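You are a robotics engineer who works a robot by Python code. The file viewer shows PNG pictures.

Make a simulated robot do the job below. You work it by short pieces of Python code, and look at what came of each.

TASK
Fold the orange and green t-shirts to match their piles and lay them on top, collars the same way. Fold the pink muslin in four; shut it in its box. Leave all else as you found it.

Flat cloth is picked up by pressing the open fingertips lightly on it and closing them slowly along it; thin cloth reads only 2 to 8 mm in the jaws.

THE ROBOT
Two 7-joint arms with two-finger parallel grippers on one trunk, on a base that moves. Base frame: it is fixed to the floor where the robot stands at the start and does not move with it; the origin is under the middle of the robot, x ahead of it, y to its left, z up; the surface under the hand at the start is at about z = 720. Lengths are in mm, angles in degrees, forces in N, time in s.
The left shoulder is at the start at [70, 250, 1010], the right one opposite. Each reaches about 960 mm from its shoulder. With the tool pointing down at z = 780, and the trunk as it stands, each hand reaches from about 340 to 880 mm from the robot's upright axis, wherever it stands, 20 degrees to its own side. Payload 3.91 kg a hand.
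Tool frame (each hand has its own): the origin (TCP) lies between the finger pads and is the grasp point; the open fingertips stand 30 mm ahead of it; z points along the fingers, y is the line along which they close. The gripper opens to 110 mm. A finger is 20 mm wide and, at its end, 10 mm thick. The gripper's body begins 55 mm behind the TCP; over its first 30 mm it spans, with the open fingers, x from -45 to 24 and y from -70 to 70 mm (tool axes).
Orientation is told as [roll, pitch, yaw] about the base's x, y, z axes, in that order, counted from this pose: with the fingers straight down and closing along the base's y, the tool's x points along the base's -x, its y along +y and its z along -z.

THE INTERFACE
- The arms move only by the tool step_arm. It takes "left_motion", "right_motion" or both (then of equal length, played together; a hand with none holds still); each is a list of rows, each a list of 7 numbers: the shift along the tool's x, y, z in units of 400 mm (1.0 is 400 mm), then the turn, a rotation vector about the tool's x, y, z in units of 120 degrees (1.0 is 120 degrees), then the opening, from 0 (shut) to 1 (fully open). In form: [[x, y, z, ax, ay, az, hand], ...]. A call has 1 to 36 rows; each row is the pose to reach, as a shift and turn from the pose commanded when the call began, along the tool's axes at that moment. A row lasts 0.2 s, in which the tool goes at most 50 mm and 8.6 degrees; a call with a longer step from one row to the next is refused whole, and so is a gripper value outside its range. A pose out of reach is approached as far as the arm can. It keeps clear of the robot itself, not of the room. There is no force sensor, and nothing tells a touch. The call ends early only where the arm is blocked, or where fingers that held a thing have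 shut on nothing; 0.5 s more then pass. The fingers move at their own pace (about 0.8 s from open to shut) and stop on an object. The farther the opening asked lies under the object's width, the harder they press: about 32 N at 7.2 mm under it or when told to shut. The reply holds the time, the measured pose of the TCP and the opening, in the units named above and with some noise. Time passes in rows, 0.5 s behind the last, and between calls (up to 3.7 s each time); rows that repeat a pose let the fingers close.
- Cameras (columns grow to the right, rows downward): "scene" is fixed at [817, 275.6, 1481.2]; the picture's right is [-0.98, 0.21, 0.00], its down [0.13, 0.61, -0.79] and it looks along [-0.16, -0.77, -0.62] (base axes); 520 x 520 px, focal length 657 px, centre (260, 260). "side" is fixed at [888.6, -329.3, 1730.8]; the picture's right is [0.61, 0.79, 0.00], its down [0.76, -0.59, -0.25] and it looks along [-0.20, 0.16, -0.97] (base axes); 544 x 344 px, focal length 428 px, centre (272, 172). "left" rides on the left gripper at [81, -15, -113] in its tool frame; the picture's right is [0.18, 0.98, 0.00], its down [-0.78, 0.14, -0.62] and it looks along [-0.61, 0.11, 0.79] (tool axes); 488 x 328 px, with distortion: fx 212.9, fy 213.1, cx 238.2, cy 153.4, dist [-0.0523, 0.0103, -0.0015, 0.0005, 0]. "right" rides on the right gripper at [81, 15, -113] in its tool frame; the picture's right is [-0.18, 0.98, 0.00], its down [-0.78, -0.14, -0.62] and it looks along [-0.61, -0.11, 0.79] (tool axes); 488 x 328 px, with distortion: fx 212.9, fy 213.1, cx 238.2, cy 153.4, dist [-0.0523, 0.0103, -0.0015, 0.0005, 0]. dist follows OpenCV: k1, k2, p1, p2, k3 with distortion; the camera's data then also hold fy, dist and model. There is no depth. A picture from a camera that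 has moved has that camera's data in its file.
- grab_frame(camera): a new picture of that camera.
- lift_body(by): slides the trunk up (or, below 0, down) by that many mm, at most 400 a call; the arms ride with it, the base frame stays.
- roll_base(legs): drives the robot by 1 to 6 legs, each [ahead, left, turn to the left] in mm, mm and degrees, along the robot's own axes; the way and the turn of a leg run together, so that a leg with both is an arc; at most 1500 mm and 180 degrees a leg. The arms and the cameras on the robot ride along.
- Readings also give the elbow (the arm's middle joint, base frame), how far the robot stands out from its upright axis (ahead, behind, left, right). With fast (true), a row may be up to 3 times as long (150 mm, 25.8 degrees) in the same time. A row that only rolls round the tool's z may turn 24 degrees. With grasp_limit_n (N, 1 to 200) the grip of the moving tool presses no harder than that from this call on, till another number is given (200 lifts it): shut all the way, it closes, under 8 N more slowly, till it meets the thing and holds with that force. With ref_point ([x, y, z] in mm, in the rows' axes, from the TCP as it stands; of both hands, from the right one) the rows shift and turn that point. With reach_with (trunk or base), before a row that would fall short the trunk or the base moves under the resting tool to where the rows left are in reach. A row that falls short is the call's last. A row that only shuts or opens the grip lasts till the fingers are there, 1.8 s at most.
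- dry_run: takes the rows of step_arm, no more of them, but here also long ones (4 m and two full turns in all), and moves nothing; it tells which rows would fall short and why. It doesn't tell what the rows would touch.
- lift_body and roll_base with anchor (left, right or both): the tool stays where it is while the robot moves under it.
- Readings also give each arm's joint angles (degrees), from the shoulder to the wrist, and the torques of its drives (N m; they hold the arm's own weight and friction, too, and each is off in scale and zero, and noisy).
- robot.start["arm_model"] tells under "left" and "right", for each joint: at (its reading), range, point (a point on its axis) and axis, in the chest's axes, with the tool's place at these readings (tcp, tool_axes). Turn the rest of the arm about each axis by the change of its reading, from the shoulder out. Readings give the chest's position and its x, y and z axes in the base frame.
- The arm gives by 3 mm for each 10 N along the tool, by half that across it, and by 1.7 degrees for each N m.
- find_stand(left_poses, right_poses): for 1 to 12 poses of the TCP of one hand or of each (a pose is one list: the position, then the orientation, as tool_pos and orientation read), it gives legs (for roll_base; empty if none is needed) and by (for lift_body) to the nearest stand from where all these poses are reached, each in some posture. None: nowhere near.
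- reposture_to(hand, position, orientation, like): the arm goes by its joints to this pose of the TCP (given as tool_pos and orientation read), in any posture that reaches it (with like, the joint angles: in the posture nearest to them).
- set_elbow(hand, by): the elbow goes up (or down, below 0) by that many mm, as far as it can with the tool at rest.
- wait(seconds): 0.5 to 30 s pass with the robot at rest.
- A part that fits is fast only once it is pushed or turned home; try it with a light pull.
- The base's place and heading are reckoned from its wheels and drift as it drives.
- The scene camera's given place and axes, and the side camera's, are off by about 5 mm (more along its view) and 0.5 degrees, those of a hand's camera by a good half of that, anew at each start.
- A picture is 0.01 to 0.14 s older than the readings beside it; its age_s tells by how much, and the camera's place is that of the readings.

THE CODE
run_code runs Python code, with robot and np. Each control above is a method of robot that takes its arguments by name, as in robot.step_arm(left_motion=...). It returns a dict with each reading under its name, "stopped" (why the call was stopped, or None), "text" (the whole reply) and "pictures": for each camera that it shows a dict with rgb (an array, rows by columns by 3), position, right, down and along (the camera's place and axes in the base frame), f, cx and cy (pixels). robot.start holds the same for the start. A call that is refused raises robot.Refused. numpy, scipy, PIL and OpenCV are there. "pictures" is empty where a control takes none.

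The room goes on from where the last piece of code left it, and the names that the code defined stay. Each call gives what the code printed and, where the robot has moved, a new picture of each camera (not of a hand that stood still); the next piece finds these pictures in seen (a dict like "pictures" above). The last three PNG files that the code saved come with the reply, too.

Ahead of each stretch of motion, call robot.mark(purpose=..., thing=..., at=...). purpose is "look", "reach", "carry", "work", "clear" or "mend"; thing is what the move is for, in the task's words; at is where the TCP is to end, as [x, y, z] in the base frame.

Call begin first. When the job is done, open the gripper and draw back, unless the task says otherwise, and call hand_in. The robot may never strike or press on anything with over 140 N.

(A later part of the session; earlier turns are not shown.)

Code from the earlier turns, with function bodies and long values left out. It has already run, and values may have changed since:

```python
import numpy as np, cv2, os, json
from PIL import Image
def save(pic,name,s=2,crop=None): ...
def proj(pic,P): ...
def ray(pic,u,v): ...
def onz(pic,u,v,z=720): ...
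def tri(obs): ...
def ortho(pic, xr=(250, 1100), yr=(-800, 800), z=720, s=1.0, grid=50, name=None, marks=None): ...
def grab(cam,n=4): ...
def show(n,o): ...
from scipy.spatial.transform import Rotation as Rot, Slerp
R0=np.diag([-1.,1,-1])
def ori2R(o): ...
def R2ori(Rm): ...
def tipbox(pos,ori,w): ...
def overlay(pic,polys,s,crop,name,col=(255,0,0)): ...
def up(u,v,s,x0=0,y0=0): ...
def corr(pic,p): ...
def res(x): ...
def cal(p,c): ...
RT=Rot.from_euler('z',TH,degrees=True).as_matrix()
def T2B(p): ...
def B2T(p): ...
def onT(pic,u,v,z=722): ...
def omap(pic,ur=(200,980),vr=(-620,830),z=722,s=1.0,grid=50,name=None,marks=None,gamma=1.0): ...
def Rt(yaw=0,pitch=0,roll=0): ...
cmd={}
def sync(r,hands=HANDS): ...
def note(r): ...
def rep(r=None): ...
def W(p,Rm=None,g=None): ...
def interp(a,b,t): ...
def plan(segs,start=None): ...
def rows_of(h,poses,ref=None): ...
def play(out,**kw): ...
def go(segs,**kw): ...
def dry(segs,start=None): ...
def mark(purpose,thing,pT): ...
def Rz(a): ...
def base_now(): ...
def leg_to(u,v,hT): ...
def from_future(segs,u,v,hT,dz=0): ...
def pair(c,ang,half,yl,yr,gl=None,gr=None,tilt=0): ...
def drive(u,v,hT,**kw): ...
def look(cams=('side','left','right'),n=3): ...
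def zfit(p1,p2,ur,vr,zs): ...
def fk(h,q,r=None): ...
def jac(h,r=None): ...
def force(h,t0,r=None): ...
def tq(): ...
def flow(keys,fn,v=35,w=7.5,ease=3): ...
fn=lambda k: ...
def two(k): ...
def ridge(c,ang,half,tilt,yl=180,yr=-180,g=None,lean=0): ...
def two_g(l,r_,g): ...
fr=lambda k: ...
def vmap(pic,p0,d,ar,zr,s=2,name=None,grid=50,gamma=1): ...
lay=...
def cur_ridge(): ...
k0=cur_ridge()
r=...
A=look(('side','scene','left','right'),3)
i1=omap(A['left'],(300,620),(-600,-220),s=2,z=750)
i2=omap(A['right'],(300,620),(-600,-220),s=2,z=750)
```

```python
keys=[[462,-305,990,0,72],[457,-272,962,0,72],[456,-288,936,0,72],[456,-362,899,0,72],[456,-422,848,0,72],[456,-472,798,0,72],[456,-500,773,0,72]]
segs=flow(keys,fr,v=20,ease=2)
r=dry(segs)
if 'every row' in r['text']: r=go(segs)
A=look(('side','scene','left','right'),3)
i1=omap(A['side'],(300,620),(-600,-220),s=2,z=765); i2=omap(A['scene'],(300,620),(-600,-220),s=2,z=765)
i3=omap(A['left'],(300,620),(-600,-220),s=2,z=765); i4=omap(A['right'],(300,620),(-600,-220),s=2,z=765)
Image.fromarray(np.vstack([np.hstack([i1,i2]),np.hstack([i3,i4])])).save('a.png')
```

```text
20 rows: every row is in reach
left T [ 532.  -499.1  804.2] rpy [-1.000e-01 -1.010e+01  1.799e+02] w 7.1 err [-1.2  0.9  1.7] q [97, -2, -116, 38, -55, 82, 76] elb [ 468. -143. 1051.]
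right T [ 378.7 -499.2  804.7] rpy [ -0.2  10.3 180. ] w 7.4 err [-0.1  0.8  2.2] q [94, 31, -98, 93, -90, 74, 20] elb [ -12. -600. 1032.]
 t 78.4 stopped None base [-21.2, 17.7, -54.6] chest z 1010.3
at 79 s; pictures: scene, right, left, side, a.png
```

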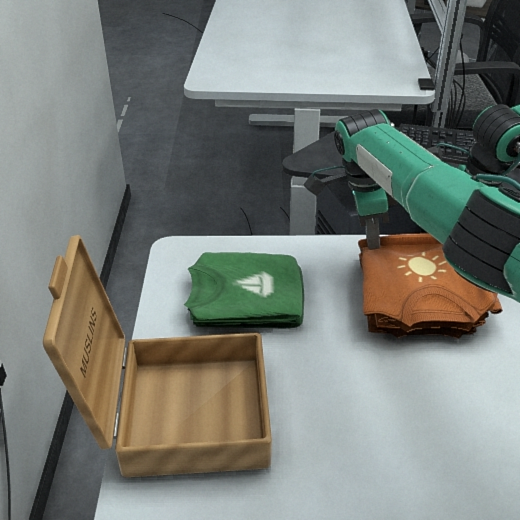

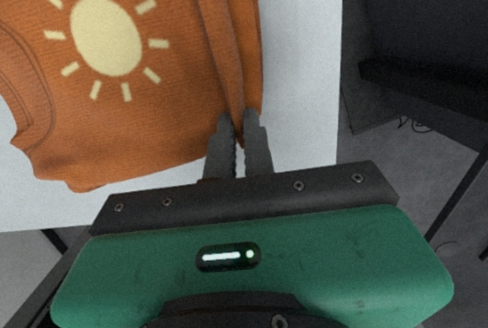

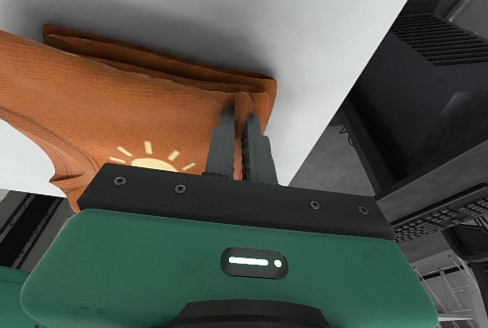

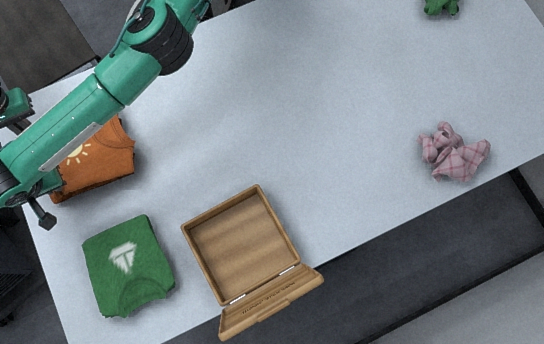

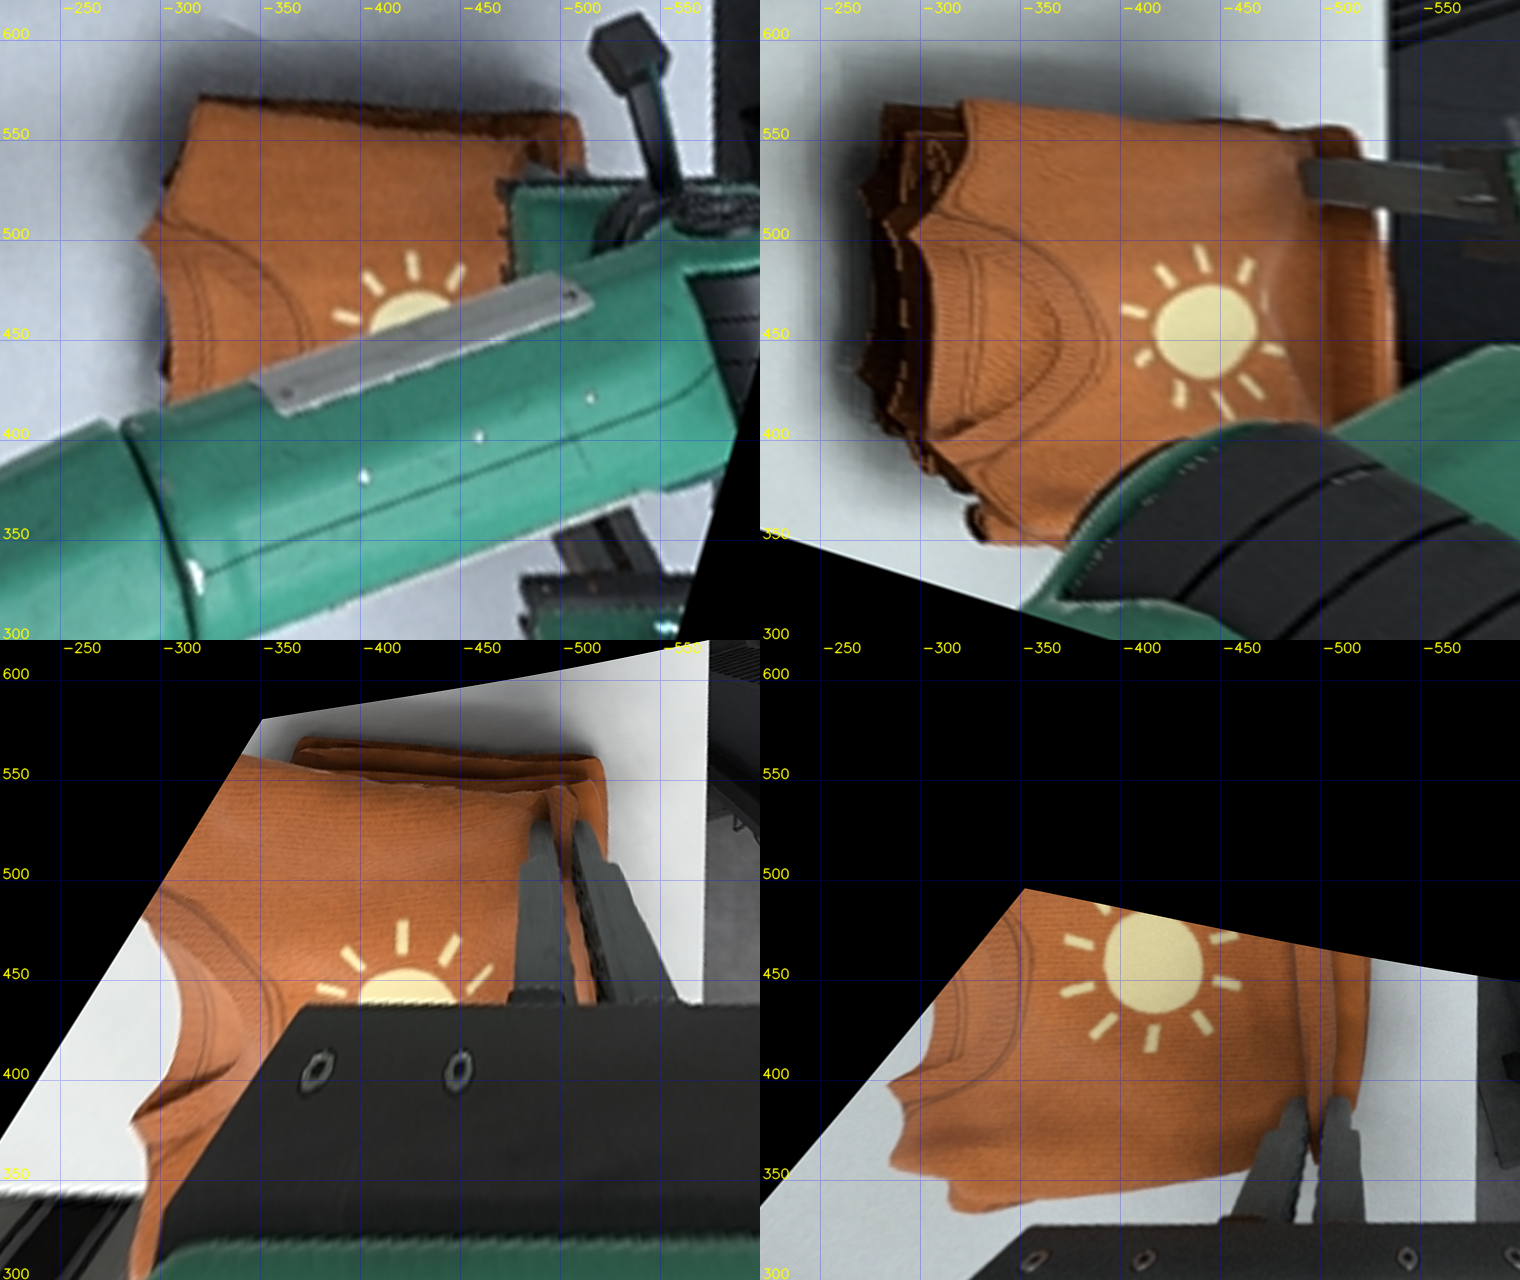

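```python
mark('clear','orange t-shirt',[535,-480,900])
r=go([ridge([456,-504,773],0,72,10,g=18),ridge([456,-510,776],0,72,10,g=28),ridge([456,-517,786],0,72,10,g=34),ridge([456,-520,806],0,72,10,g=38),ridge([456,-505,845],0,75,10,g=42)])
r=go([{'left':W([570,-330,960],Rt(165,5),42),'right':W([330,-440,950],Rt(-170,-5),42),'v':42},{'left':W([600,-150,990],Rt(140),42),'right':W([290,-400,970],Rt(-160),42),'v':42}])
A=look(('side','scene','left','right'),4)
i1=omap(A['side'],(300,620),(-600,-220),s=2,z=770); i2=omap(A['scene'],(300,620),(-600,-220),s=2,z=770)
i3=omap(A['left'],(300,620),(-600,-220),s=2,z=770); i4=omap(A['right'],(300,620),(-600,-220),s=2,z=770)
Image.fromarray(np.vstack([np.hstack([i1,i2]),np.hstack([i3,i4])])).save('a.png')
```

```text
left T [ 535.4 -503.1  875.5] rpy [-1.000e-01 -1.010e+01  1.798e+02] w 42.1 err [-0.8  1.9  1. ] q [102, -3, -114, 34, -53, 88, 75] elb [ 459. -145. 1082.]
right T [ 375.6 -503.4  875. ] rpy [-1.00e-01  1.03e+01  1.80e+02] w 42.3 err [-0.2  1.6  0.5] q [100, 32, -96, 93, -85, 79, 19] elb [ -19. -598. 1068.]
 t 80.7 stopped None base [-21.2, 17.7, -54.6] chest z 1010.7
left T [ 599.7 -148.9  990.4] rpy [ 4.000e-01 -1.000e-01  1.401e+02] w 42.1 err [-0.3  1.1  0.4] q [131, 50, -119, 100, -65, 89, 46] elb [ 550.  222. 1179.]
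right T [ 290.4 -398.4  970. ] rpy [ 0.000e+00  1.000e-01 -1.602e+02] w 42.3 err [0.4 1.6 0. ] q [109, 32, -90, 108, -72, 95, 14] elb [ -28. -588. 1126.]
 t 83.9 stopped None base [-21.2, 17.7, -54.6] chest z 1010.3
at 84 s; pictures: scene, right, left, side, a.png
```

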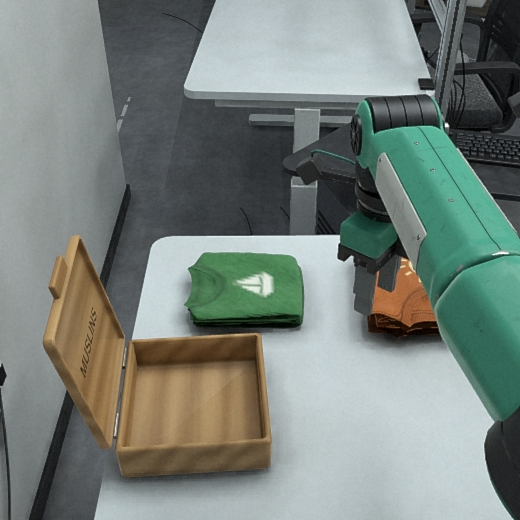

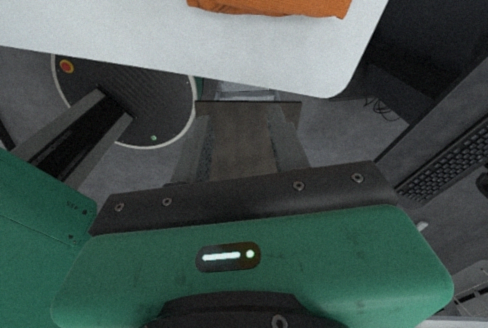

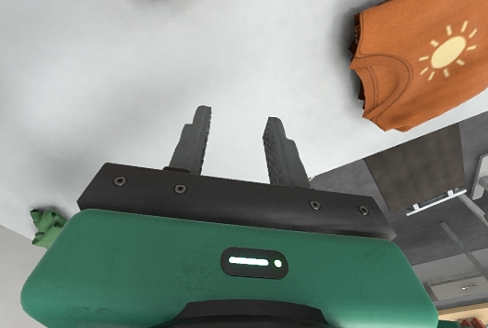

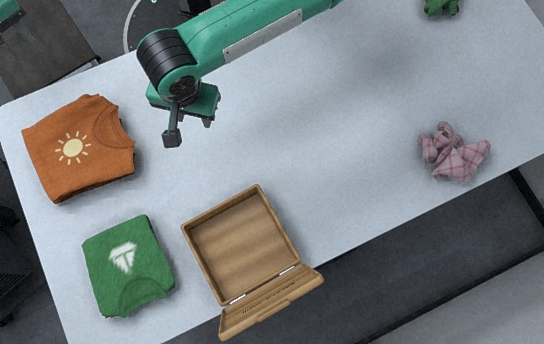

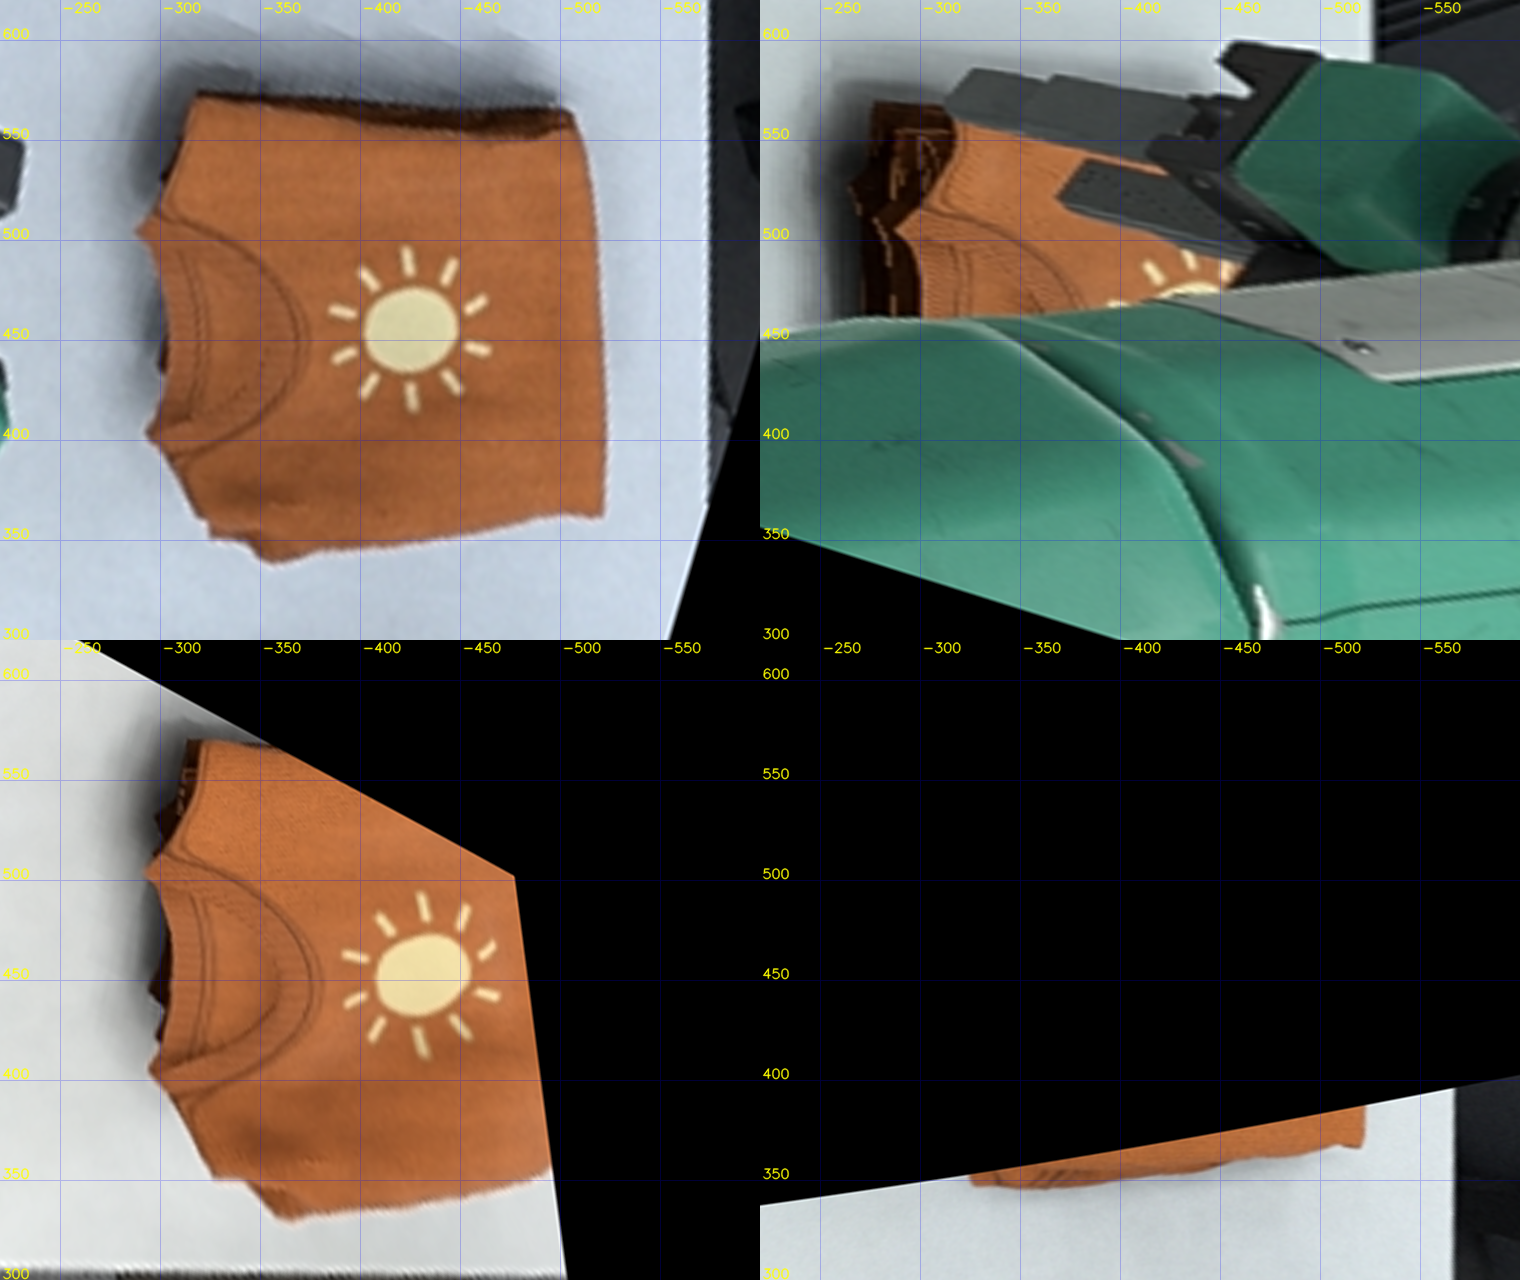

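```python
def zoom(pic,crop,s,gamma=0.8):
    x0,y0,x1,y1=crop
    im=((pic['rgb'][y0:y1,x0:x1]/255.)**gamma*255).astype(np.uint8)
    im=cv2.resize(im,None,fx=s,fy=s,interpolation=cv2.INTER_CUBIC)
    for x in range((x0//20+1)*20,x1,20):
        c=int((x-x0+0.5)*s); cv2.line(im,(c,0),(c,8),(255,255,0),1); cv2.putText(im,str(x),(c-12,20),0,0.4,(255,255,0),1,cv2.LINE_AA)
    for y in range((y0//20+1)*20,y1,20):
        c=int((y-y0+0.5)*s); cv2.line(im,(0,c),(8,c),(255,255,0),1); cv2.putText(im,str(y),(10,c+4),0,0.4,(255,255,0),1,cv2.LINE_AA)
    return im
def stack(ims,name,vert=False):
    if vert:
        w=max(i.shape[1] for i in ims); out=np.vstack([np.pad(i,((0,4),(0,w-i.shape[1]),(0,0))) for i in ims])
    else:
        h=max(i.shape[0] for i in ims); out=np.hstack([np.pad(i,((0,h-i.shape[0]),(0,4),(0,0))) for i in ims])
    Image.fromarray(out).save(name)
stack([zoom(A['side'],(10,80,150,215),6),zoom(A['left'],(340,0,488,140),6)],'a.png')
stack([zoom(A['scene'],(350,250,460,350),8,0.5),zoom(A['right'],(170,0,370,40),5,0.7)],'b.png',True)
```

```text
at 84 s; pictures: a.png, b.png
```

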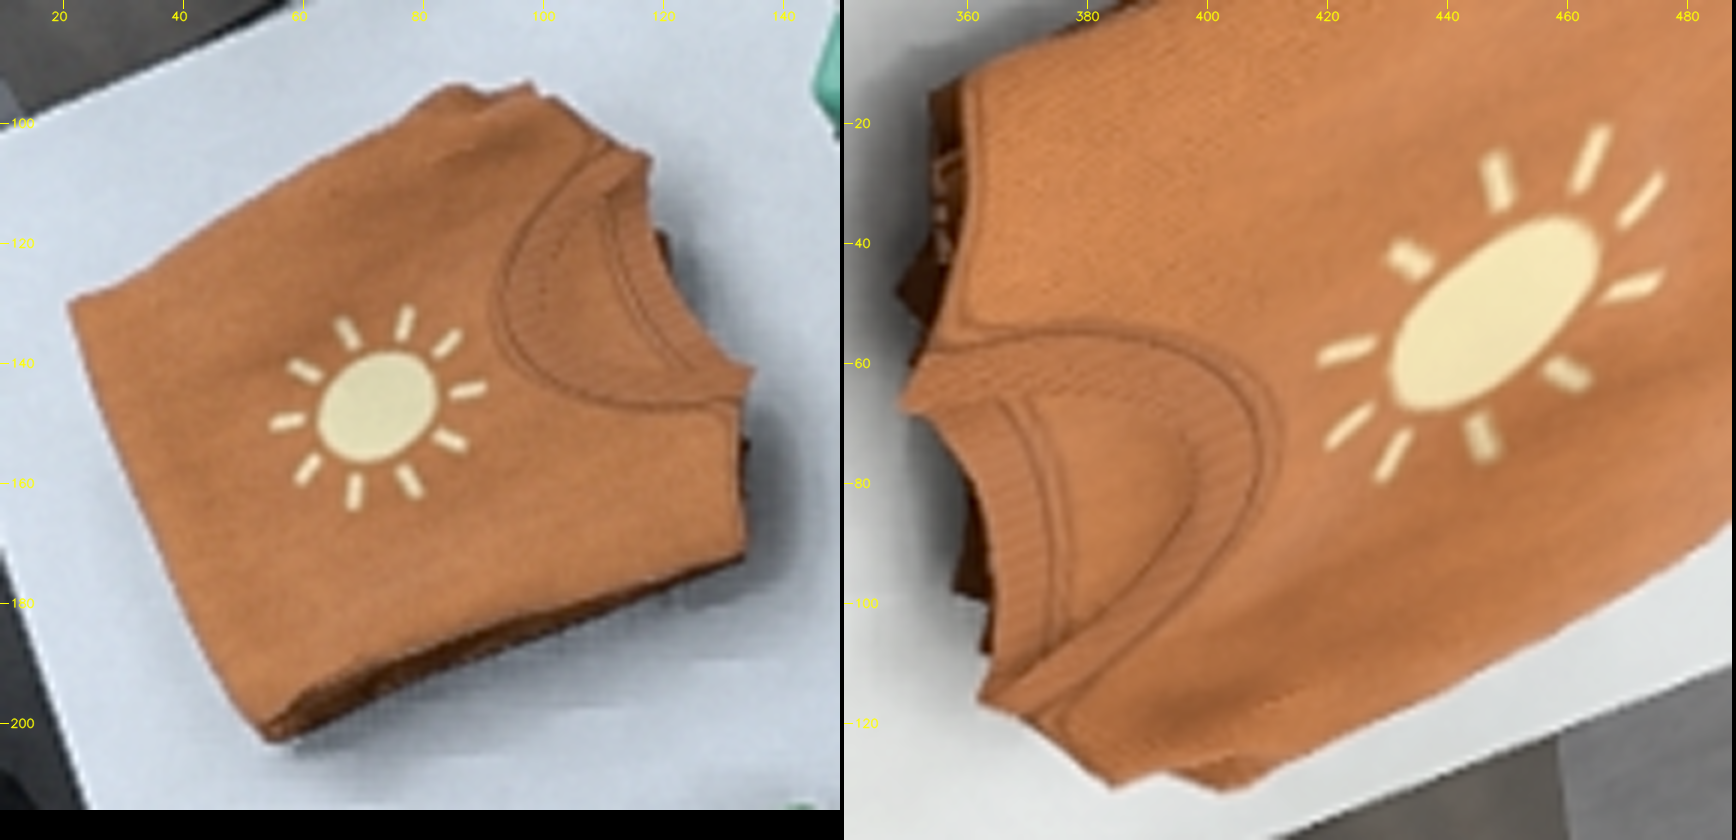

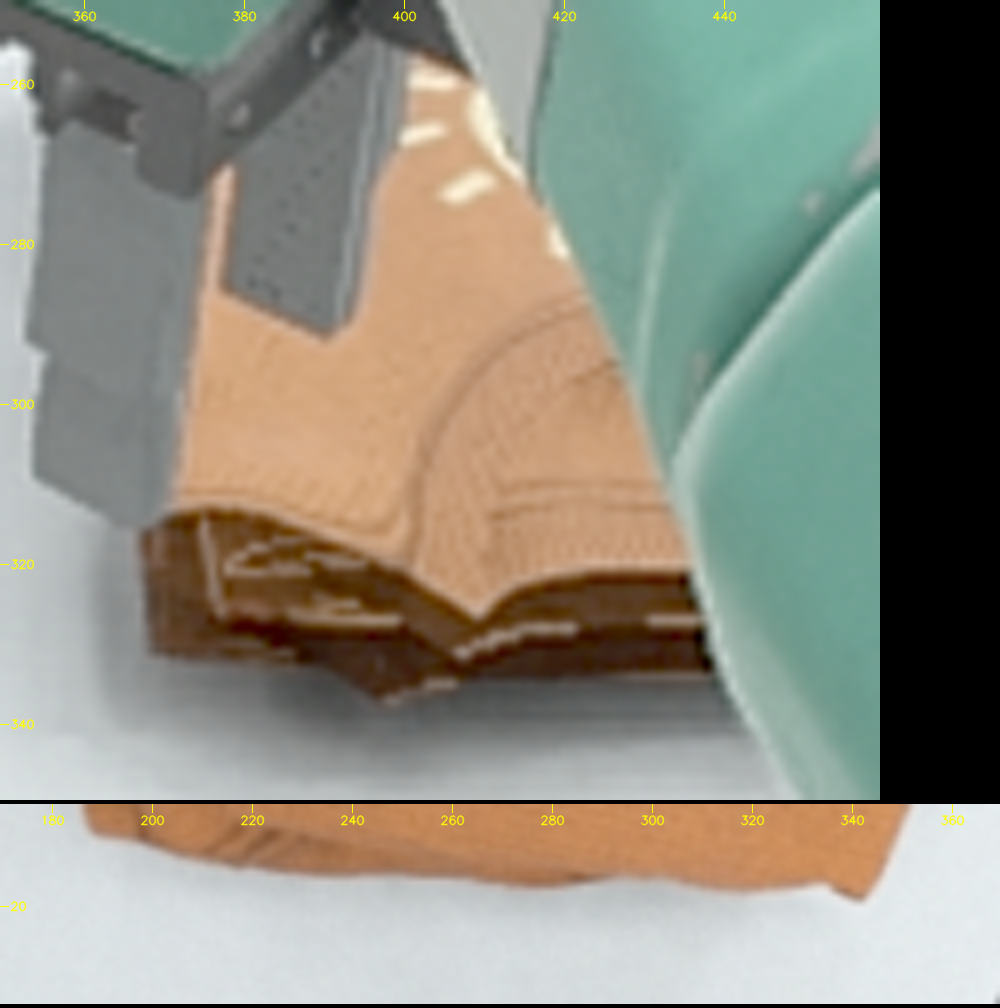

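```python
def T3(*obs):
    p,e=tri(obs); return B2T(p).round(1),np.round(e,1)
print('far tip',T3((A['side'],135.2,141.2),(A['left'],348.5,67.3),(A['scene'],409.3,326.8)))
print('near tip',T3((A['side'],118,105.8),(A['left'],361.7,116)))
print('far shoulder',T3((A['side'],133,170),(A['left'],359.5,13),(A['scene'],371,313.5)))
print('near shoulder',T3((A['side'],98,93.3),(A['left'],384.3,131),(A['right'],187.5,5)))
print('near hem',T3((A['side'],85,93.5),(A['left'],404,131.5),(A['right'],218,12)))
print('near fold corner',T3((A['side'],20.8,130),(A['right'],343,19)))
print('sun',T3((A['side'],72.5,147.2),(A['left'],447.5,52)))
```

```text
far tip (array([ 503.9, -289.8,  768.3]), array([1.6, 2.2, 1. ]))
near tip (array([ 401.6, -294.5,  765.5]), array([1.1, 1.1]))
far shoulder (array([ 564. , -320.9,  764.9]), array([2.7, 4.3, 5.1]))
near shoulder (array([ 348.5, -326.4,  766.7]), array([1.5, 1.6, 1.4]))
near hem (array([ 343.8, -357.2,  778.5]), array([5.6, 3.7, 7.9]))
near fold corner (array([ 366.5, -517.8,  777.6]), array([0., 0.]))
sun (array([ 462.9, -420.5,  785. ]), array([0.2, 0.2]))
at 84 s; pictures: none, as the robot has not moved
```

```python
def TIP(p,Rm,g=None):
    return (T2B(p)-30*Rm[:,2],Rm,g)
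def Rl(yaw,lean_u=0,lean_v=0):
    """yawed tool, then leaned: lean_v>0 points the fingers toward +v, lean_u>0 toward +u"""
    return RT@Rot.from_euler('x',lean_v,degrees=True).as_matrix()@Rot.from_euler('y',-lean_u,degrees=True).as_matrix()@Rz(yaw)@R0
mark('mend','orange t-shirt',[512,-284,785])
RG=Rl(180,0,-60)
segs=[{'left':TIP([545,-215,860],Rl(165,0,-35),26)},{'left':TIP([511,-268,785],RG,26),'v':30}]
r=dry(segs+[{'left':TIP([511,-310,770],RG,26)}])
if 'every row' in r['text']:
    r=go(segs)
    A=look(('side','scene','left'),3)
    stack([zoom(A['left'],(100,0,400,200),4,0.6),zoom(A['scene'],(330,230,500,380),4,0.6)],'a.png')
```

```text
11 rows: every row is in reach
left T [ 511.5 -240.5  800.1] rpy [ 59.9   0.  180. ] w 26.2 err [0.5 1.5 0.1] q [90, 64, -110, 124, -141, 19, 136] elb [ 575.  274. 1004.]
right T [ 290.3 -398.6  970.4] rpy [   0.     0.  -160.2] w 42.3 err [0.3 1.4 0.4] q [109, 32, -90, 108, -72, 95, 14] elb [ -29. -588. 1125.]
 t 86.8 stopped None base [-21.2, 17.7, -54.6] chest z 1009.8
at 87 s; pictures: scene, left, side, a.png
```

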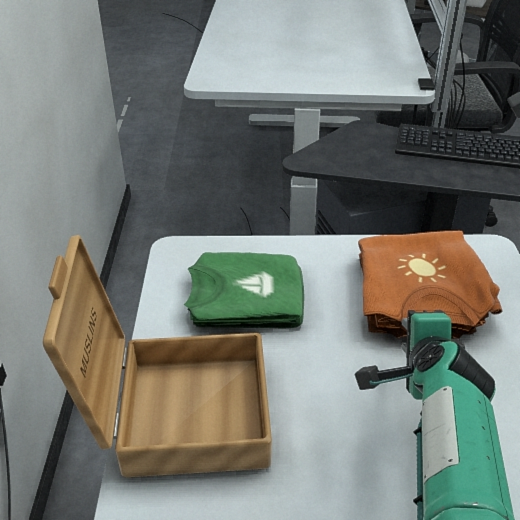

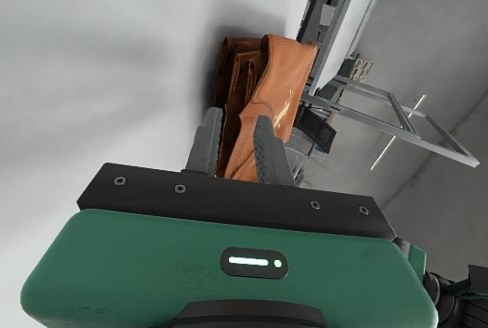

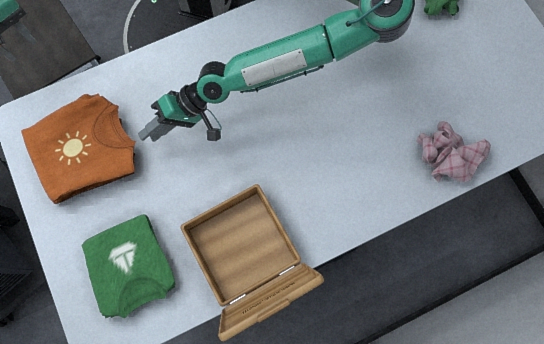

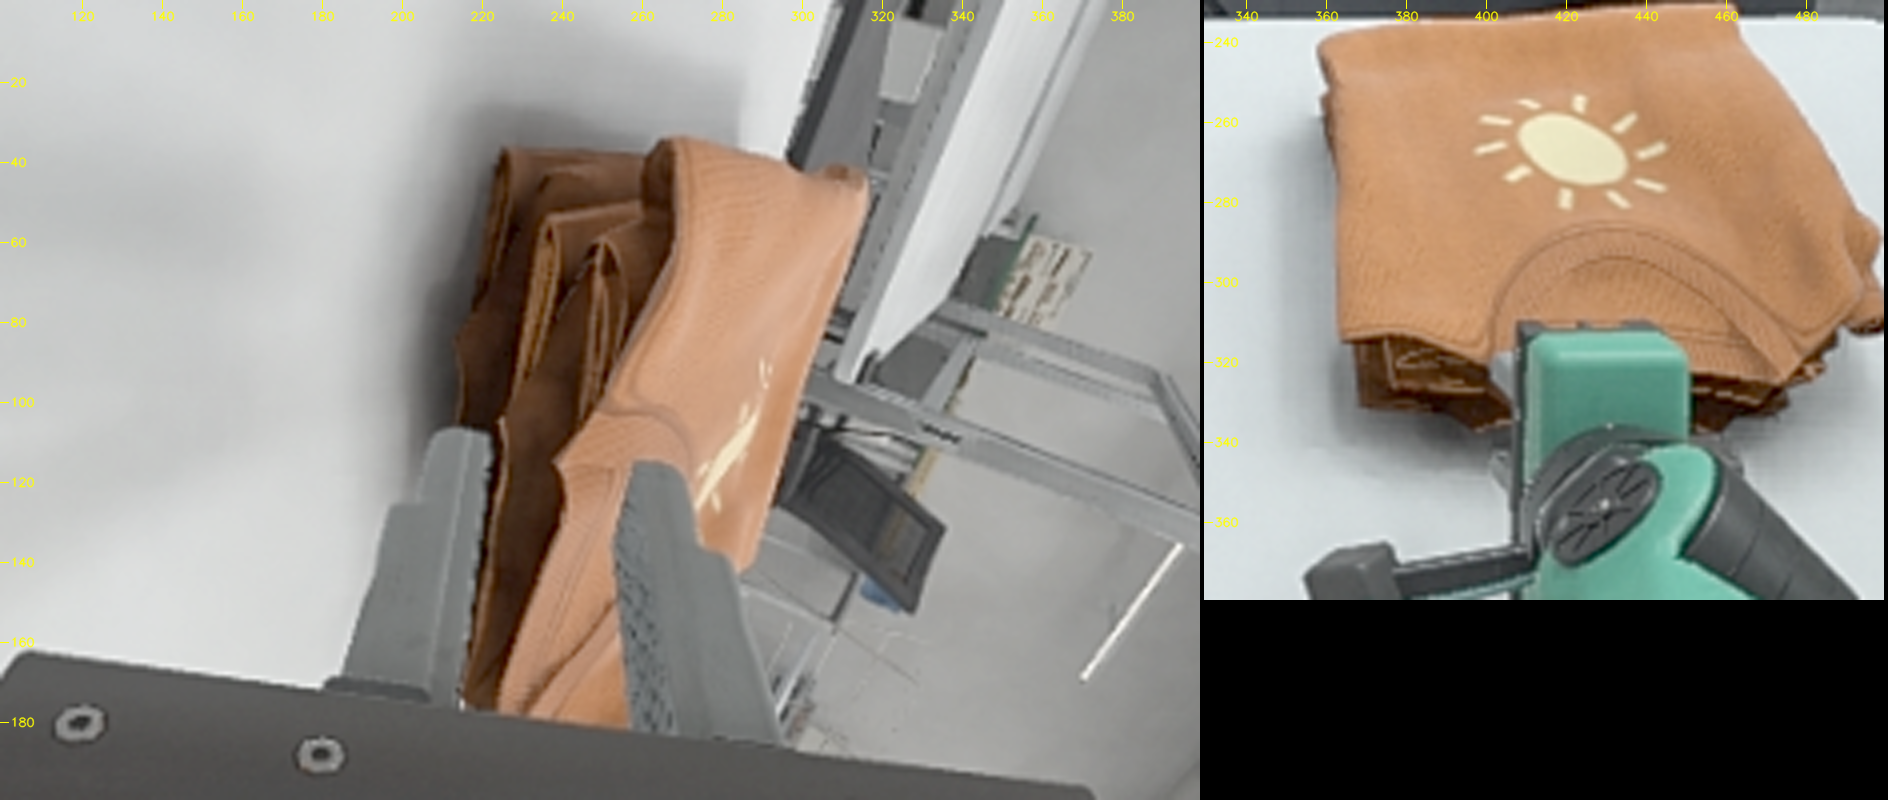

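```python
print('tip',T3((A['side'],135.2,141.2),(A['left'],238,115)))
print('pile tip',[B2T(onz(A['left'],224,104,z)).round() for z in (745,750)])
r=go([{'left':TIP([509,-309,770],RG,26),'v':12}])
A=look(('left',),2)
stack([zoom(A['left'],(140,20,360,190),5,0.6)],'a.png')
```

```text
tip (array([ 506.1, -287. ,  774.5]), array([0.6, 0.6]))
pile tip [array([ 496., -312.,  745.]), array([ 501., -303.,  750.])]
left T [ 509.3 -282.3  784.1] rpy [ 59.8   0.  179.9] w 26.0 err [ 0.3  0.7 -0.9] q [83, 57, -103, 119, -142, 21, 136] elb [584. 234. 978.]
right T [ 290.4 -398.6  970.2] rpy [   0.     0.  -160.2] w 42.3 err [0.4 1.4 0.2] q [109, 32, -90, 108, -72, 95, 14] elb [ -29. -588. 1125.]
 t 88.0 stopped None base [-21.2, 17.7, -54.6] chest z 1009.3
at 88 s; pictures: scene, left, side, a.png
```

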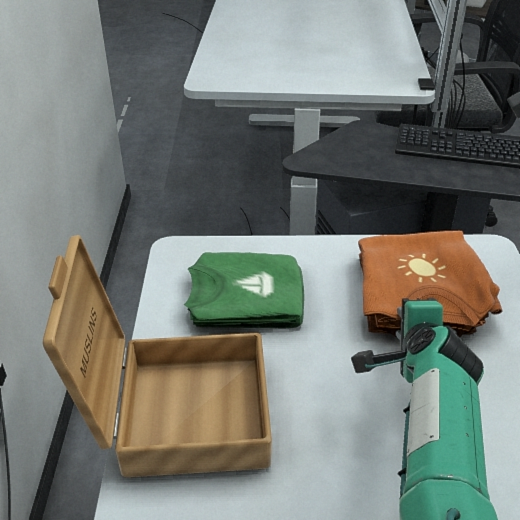

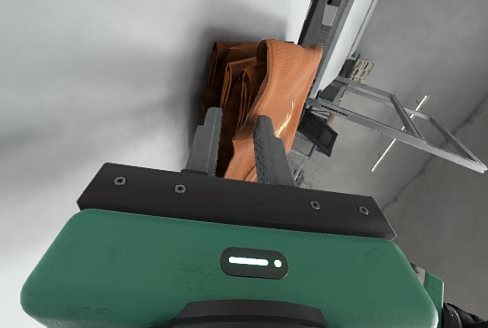

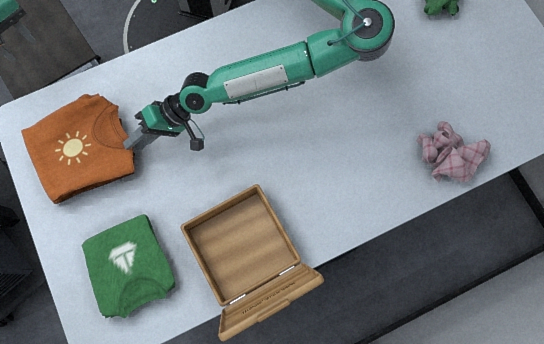

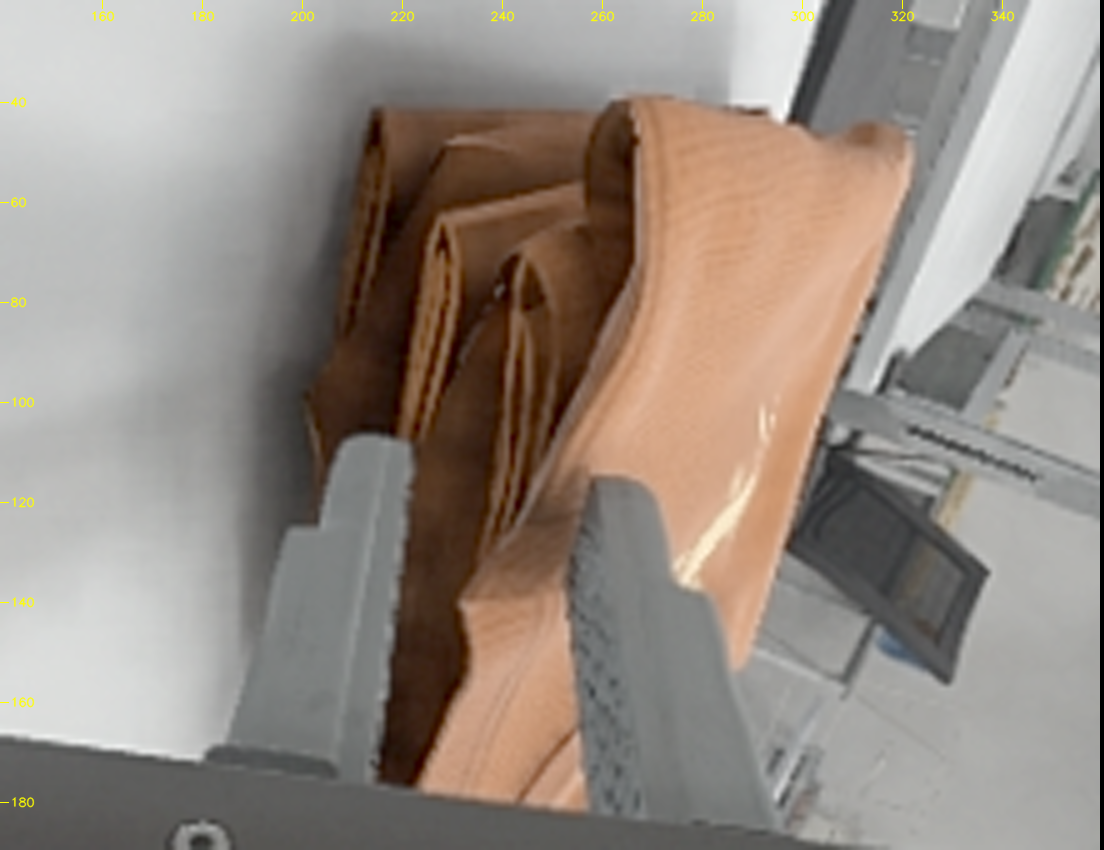

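```python
r=go([{'left':TIP([509,-314,774],RG,0),'n':3},{'n':2}])
r=go([{'left':TIP([509,-325,830],Rl(180,0,-45)),'v':20}])
A=look(('left','scene'),2)
stack([zoom(A['left'],(100,0,400,200),4,0.6),zoom(A['scene'],(330,210,500,380),4,0.6)],'a.png')
```

```text
left T [ 508.9 -286.2  788.3] rpy [ 59.8  -0.2 179.9] w 2.3 err [-0.1  1.8 -0.7] q [84, 57, -103, 118, -142, 22, 136] elb [585. 230. 980.]
right T [ 290.2 -398.7  970.3] rpy [   0.     0.  -160.2] w 42.3 err [0.2 1.3 0.3] q [109, 32, -90, 108, -72, 95, 14] elb [ -29. -588. 1125.]
 t 89.2 stopped None base [-21.2, 17.7, -54.6] chest z 1009.3
left T [ 508.5 -302.5  851.3] rpy [ 45.   -0.2 180. ] w 2.3 err [-0.5  1.3  0.1] q [107, 49, -115, 116, -106, 33, 120] elb [ 587.  183. 1083.]
right T [ 290.1 -398.7  970.3] rpy [ 0.000e+00  1.000e-01 -1.602e+02] w 42.3 err [0.1 1.3 0.3] q [109, 32, -90, 108, -72, 95, 14] elb [ -29. -588. 1125.]
 t 91.1 stopped None base [-21.2, 17.7, -54.6] chest z 1009.8
at 91 s; pictures: scene, left, side, a.png
```

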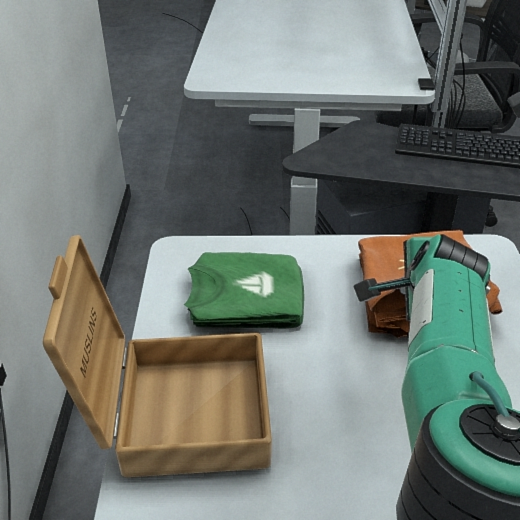

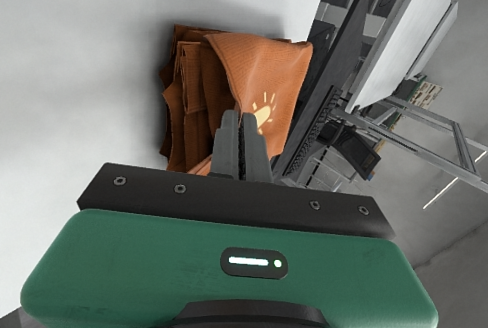

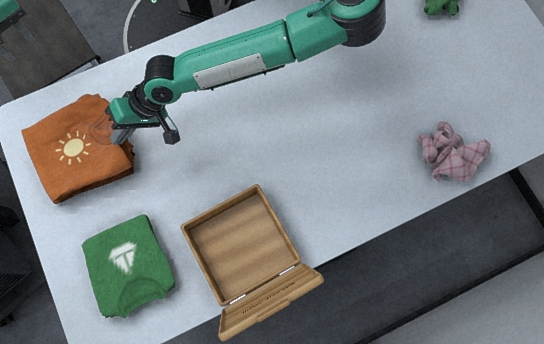

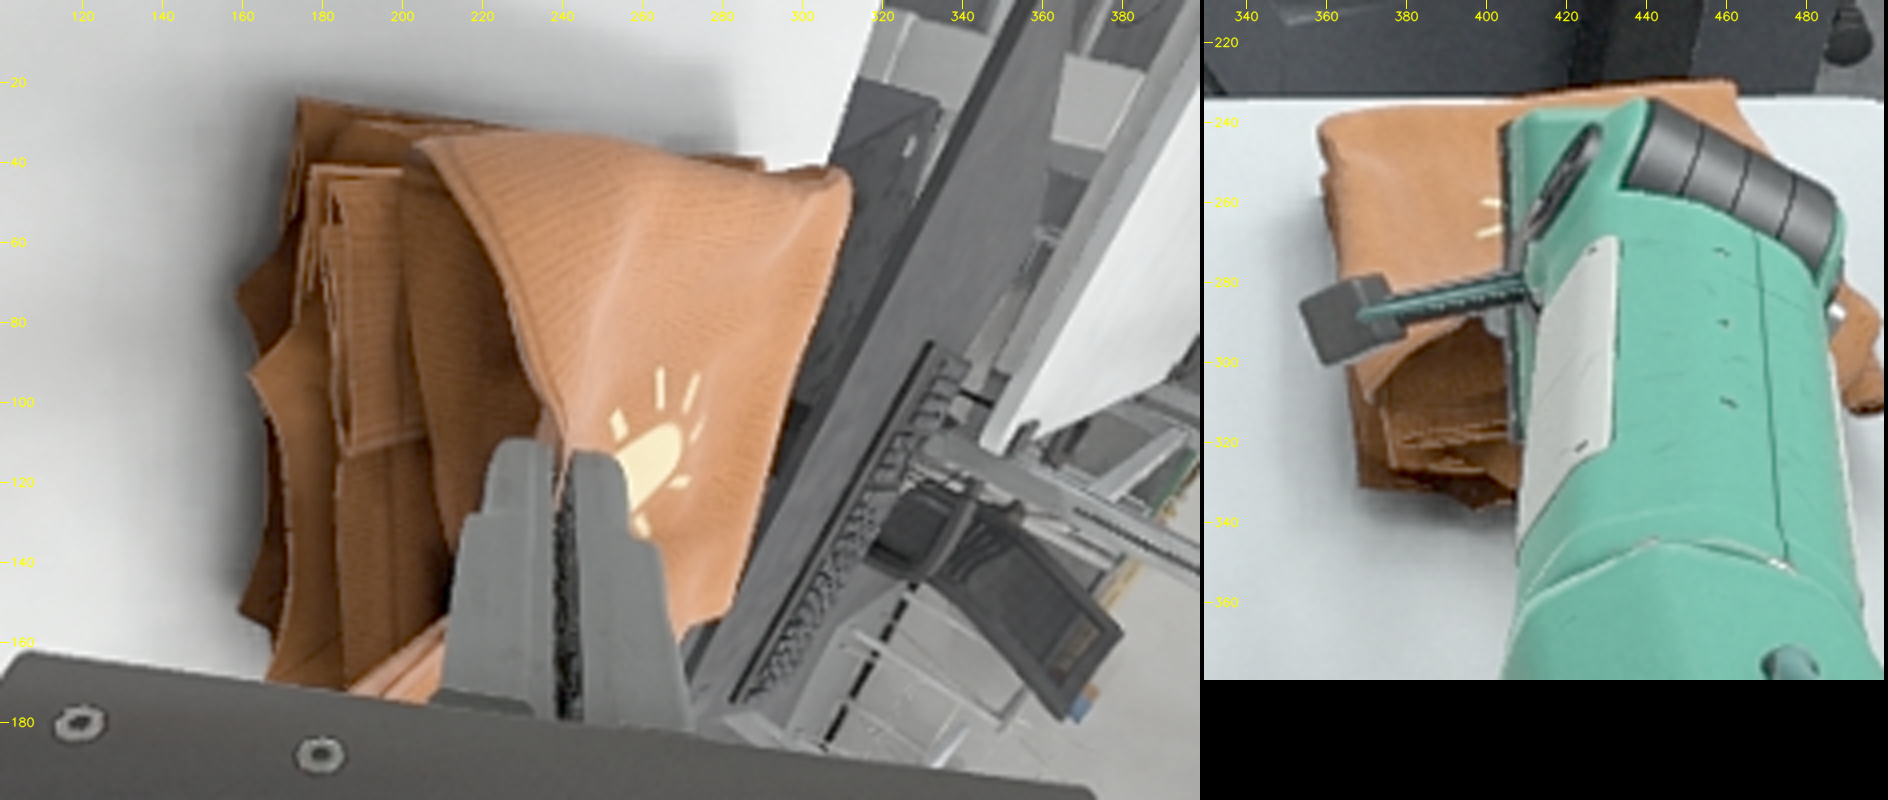

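```python
r=go([{'left':TIP([500,-385,920],Rl(180,0,-32)),'v':25}])
A=look(('left','scene','side'),2)
stack([zoom(A['left'],(100,0,400,200),4,0.6),zoom(A['scene'],(330,170,520,380),4,0.6)],'a.png')
stack([zoom(A['side'],(0,60,190,220),6,0.7)],'b.png')
```

```text
left T [ 499.4 -368.3  945.8] rpy [ 3.21e+01 -1.00e-01  1.80e+02] w 2.3 err [-0.6  0.8  0.4] q [115, 35, -109, 101, -80, 52, 108] elb [ 567.   97. 1150.]
right T [ 289.7 -399.1  970.1] rpy [ 0.000e+00  1.000e-01 -1.602e+02] w 42.3 err [-0.3  0.9  0.1] q [109, 32, -90, 108, -72, 95, 14] elb [ -29. -588. 1126.]
 t 92.7 stopped None base [-21.3, 17.7, -54.6] chest z 1010.9
at 93 s; pictures: scene, left, side, a.png, b.png
```

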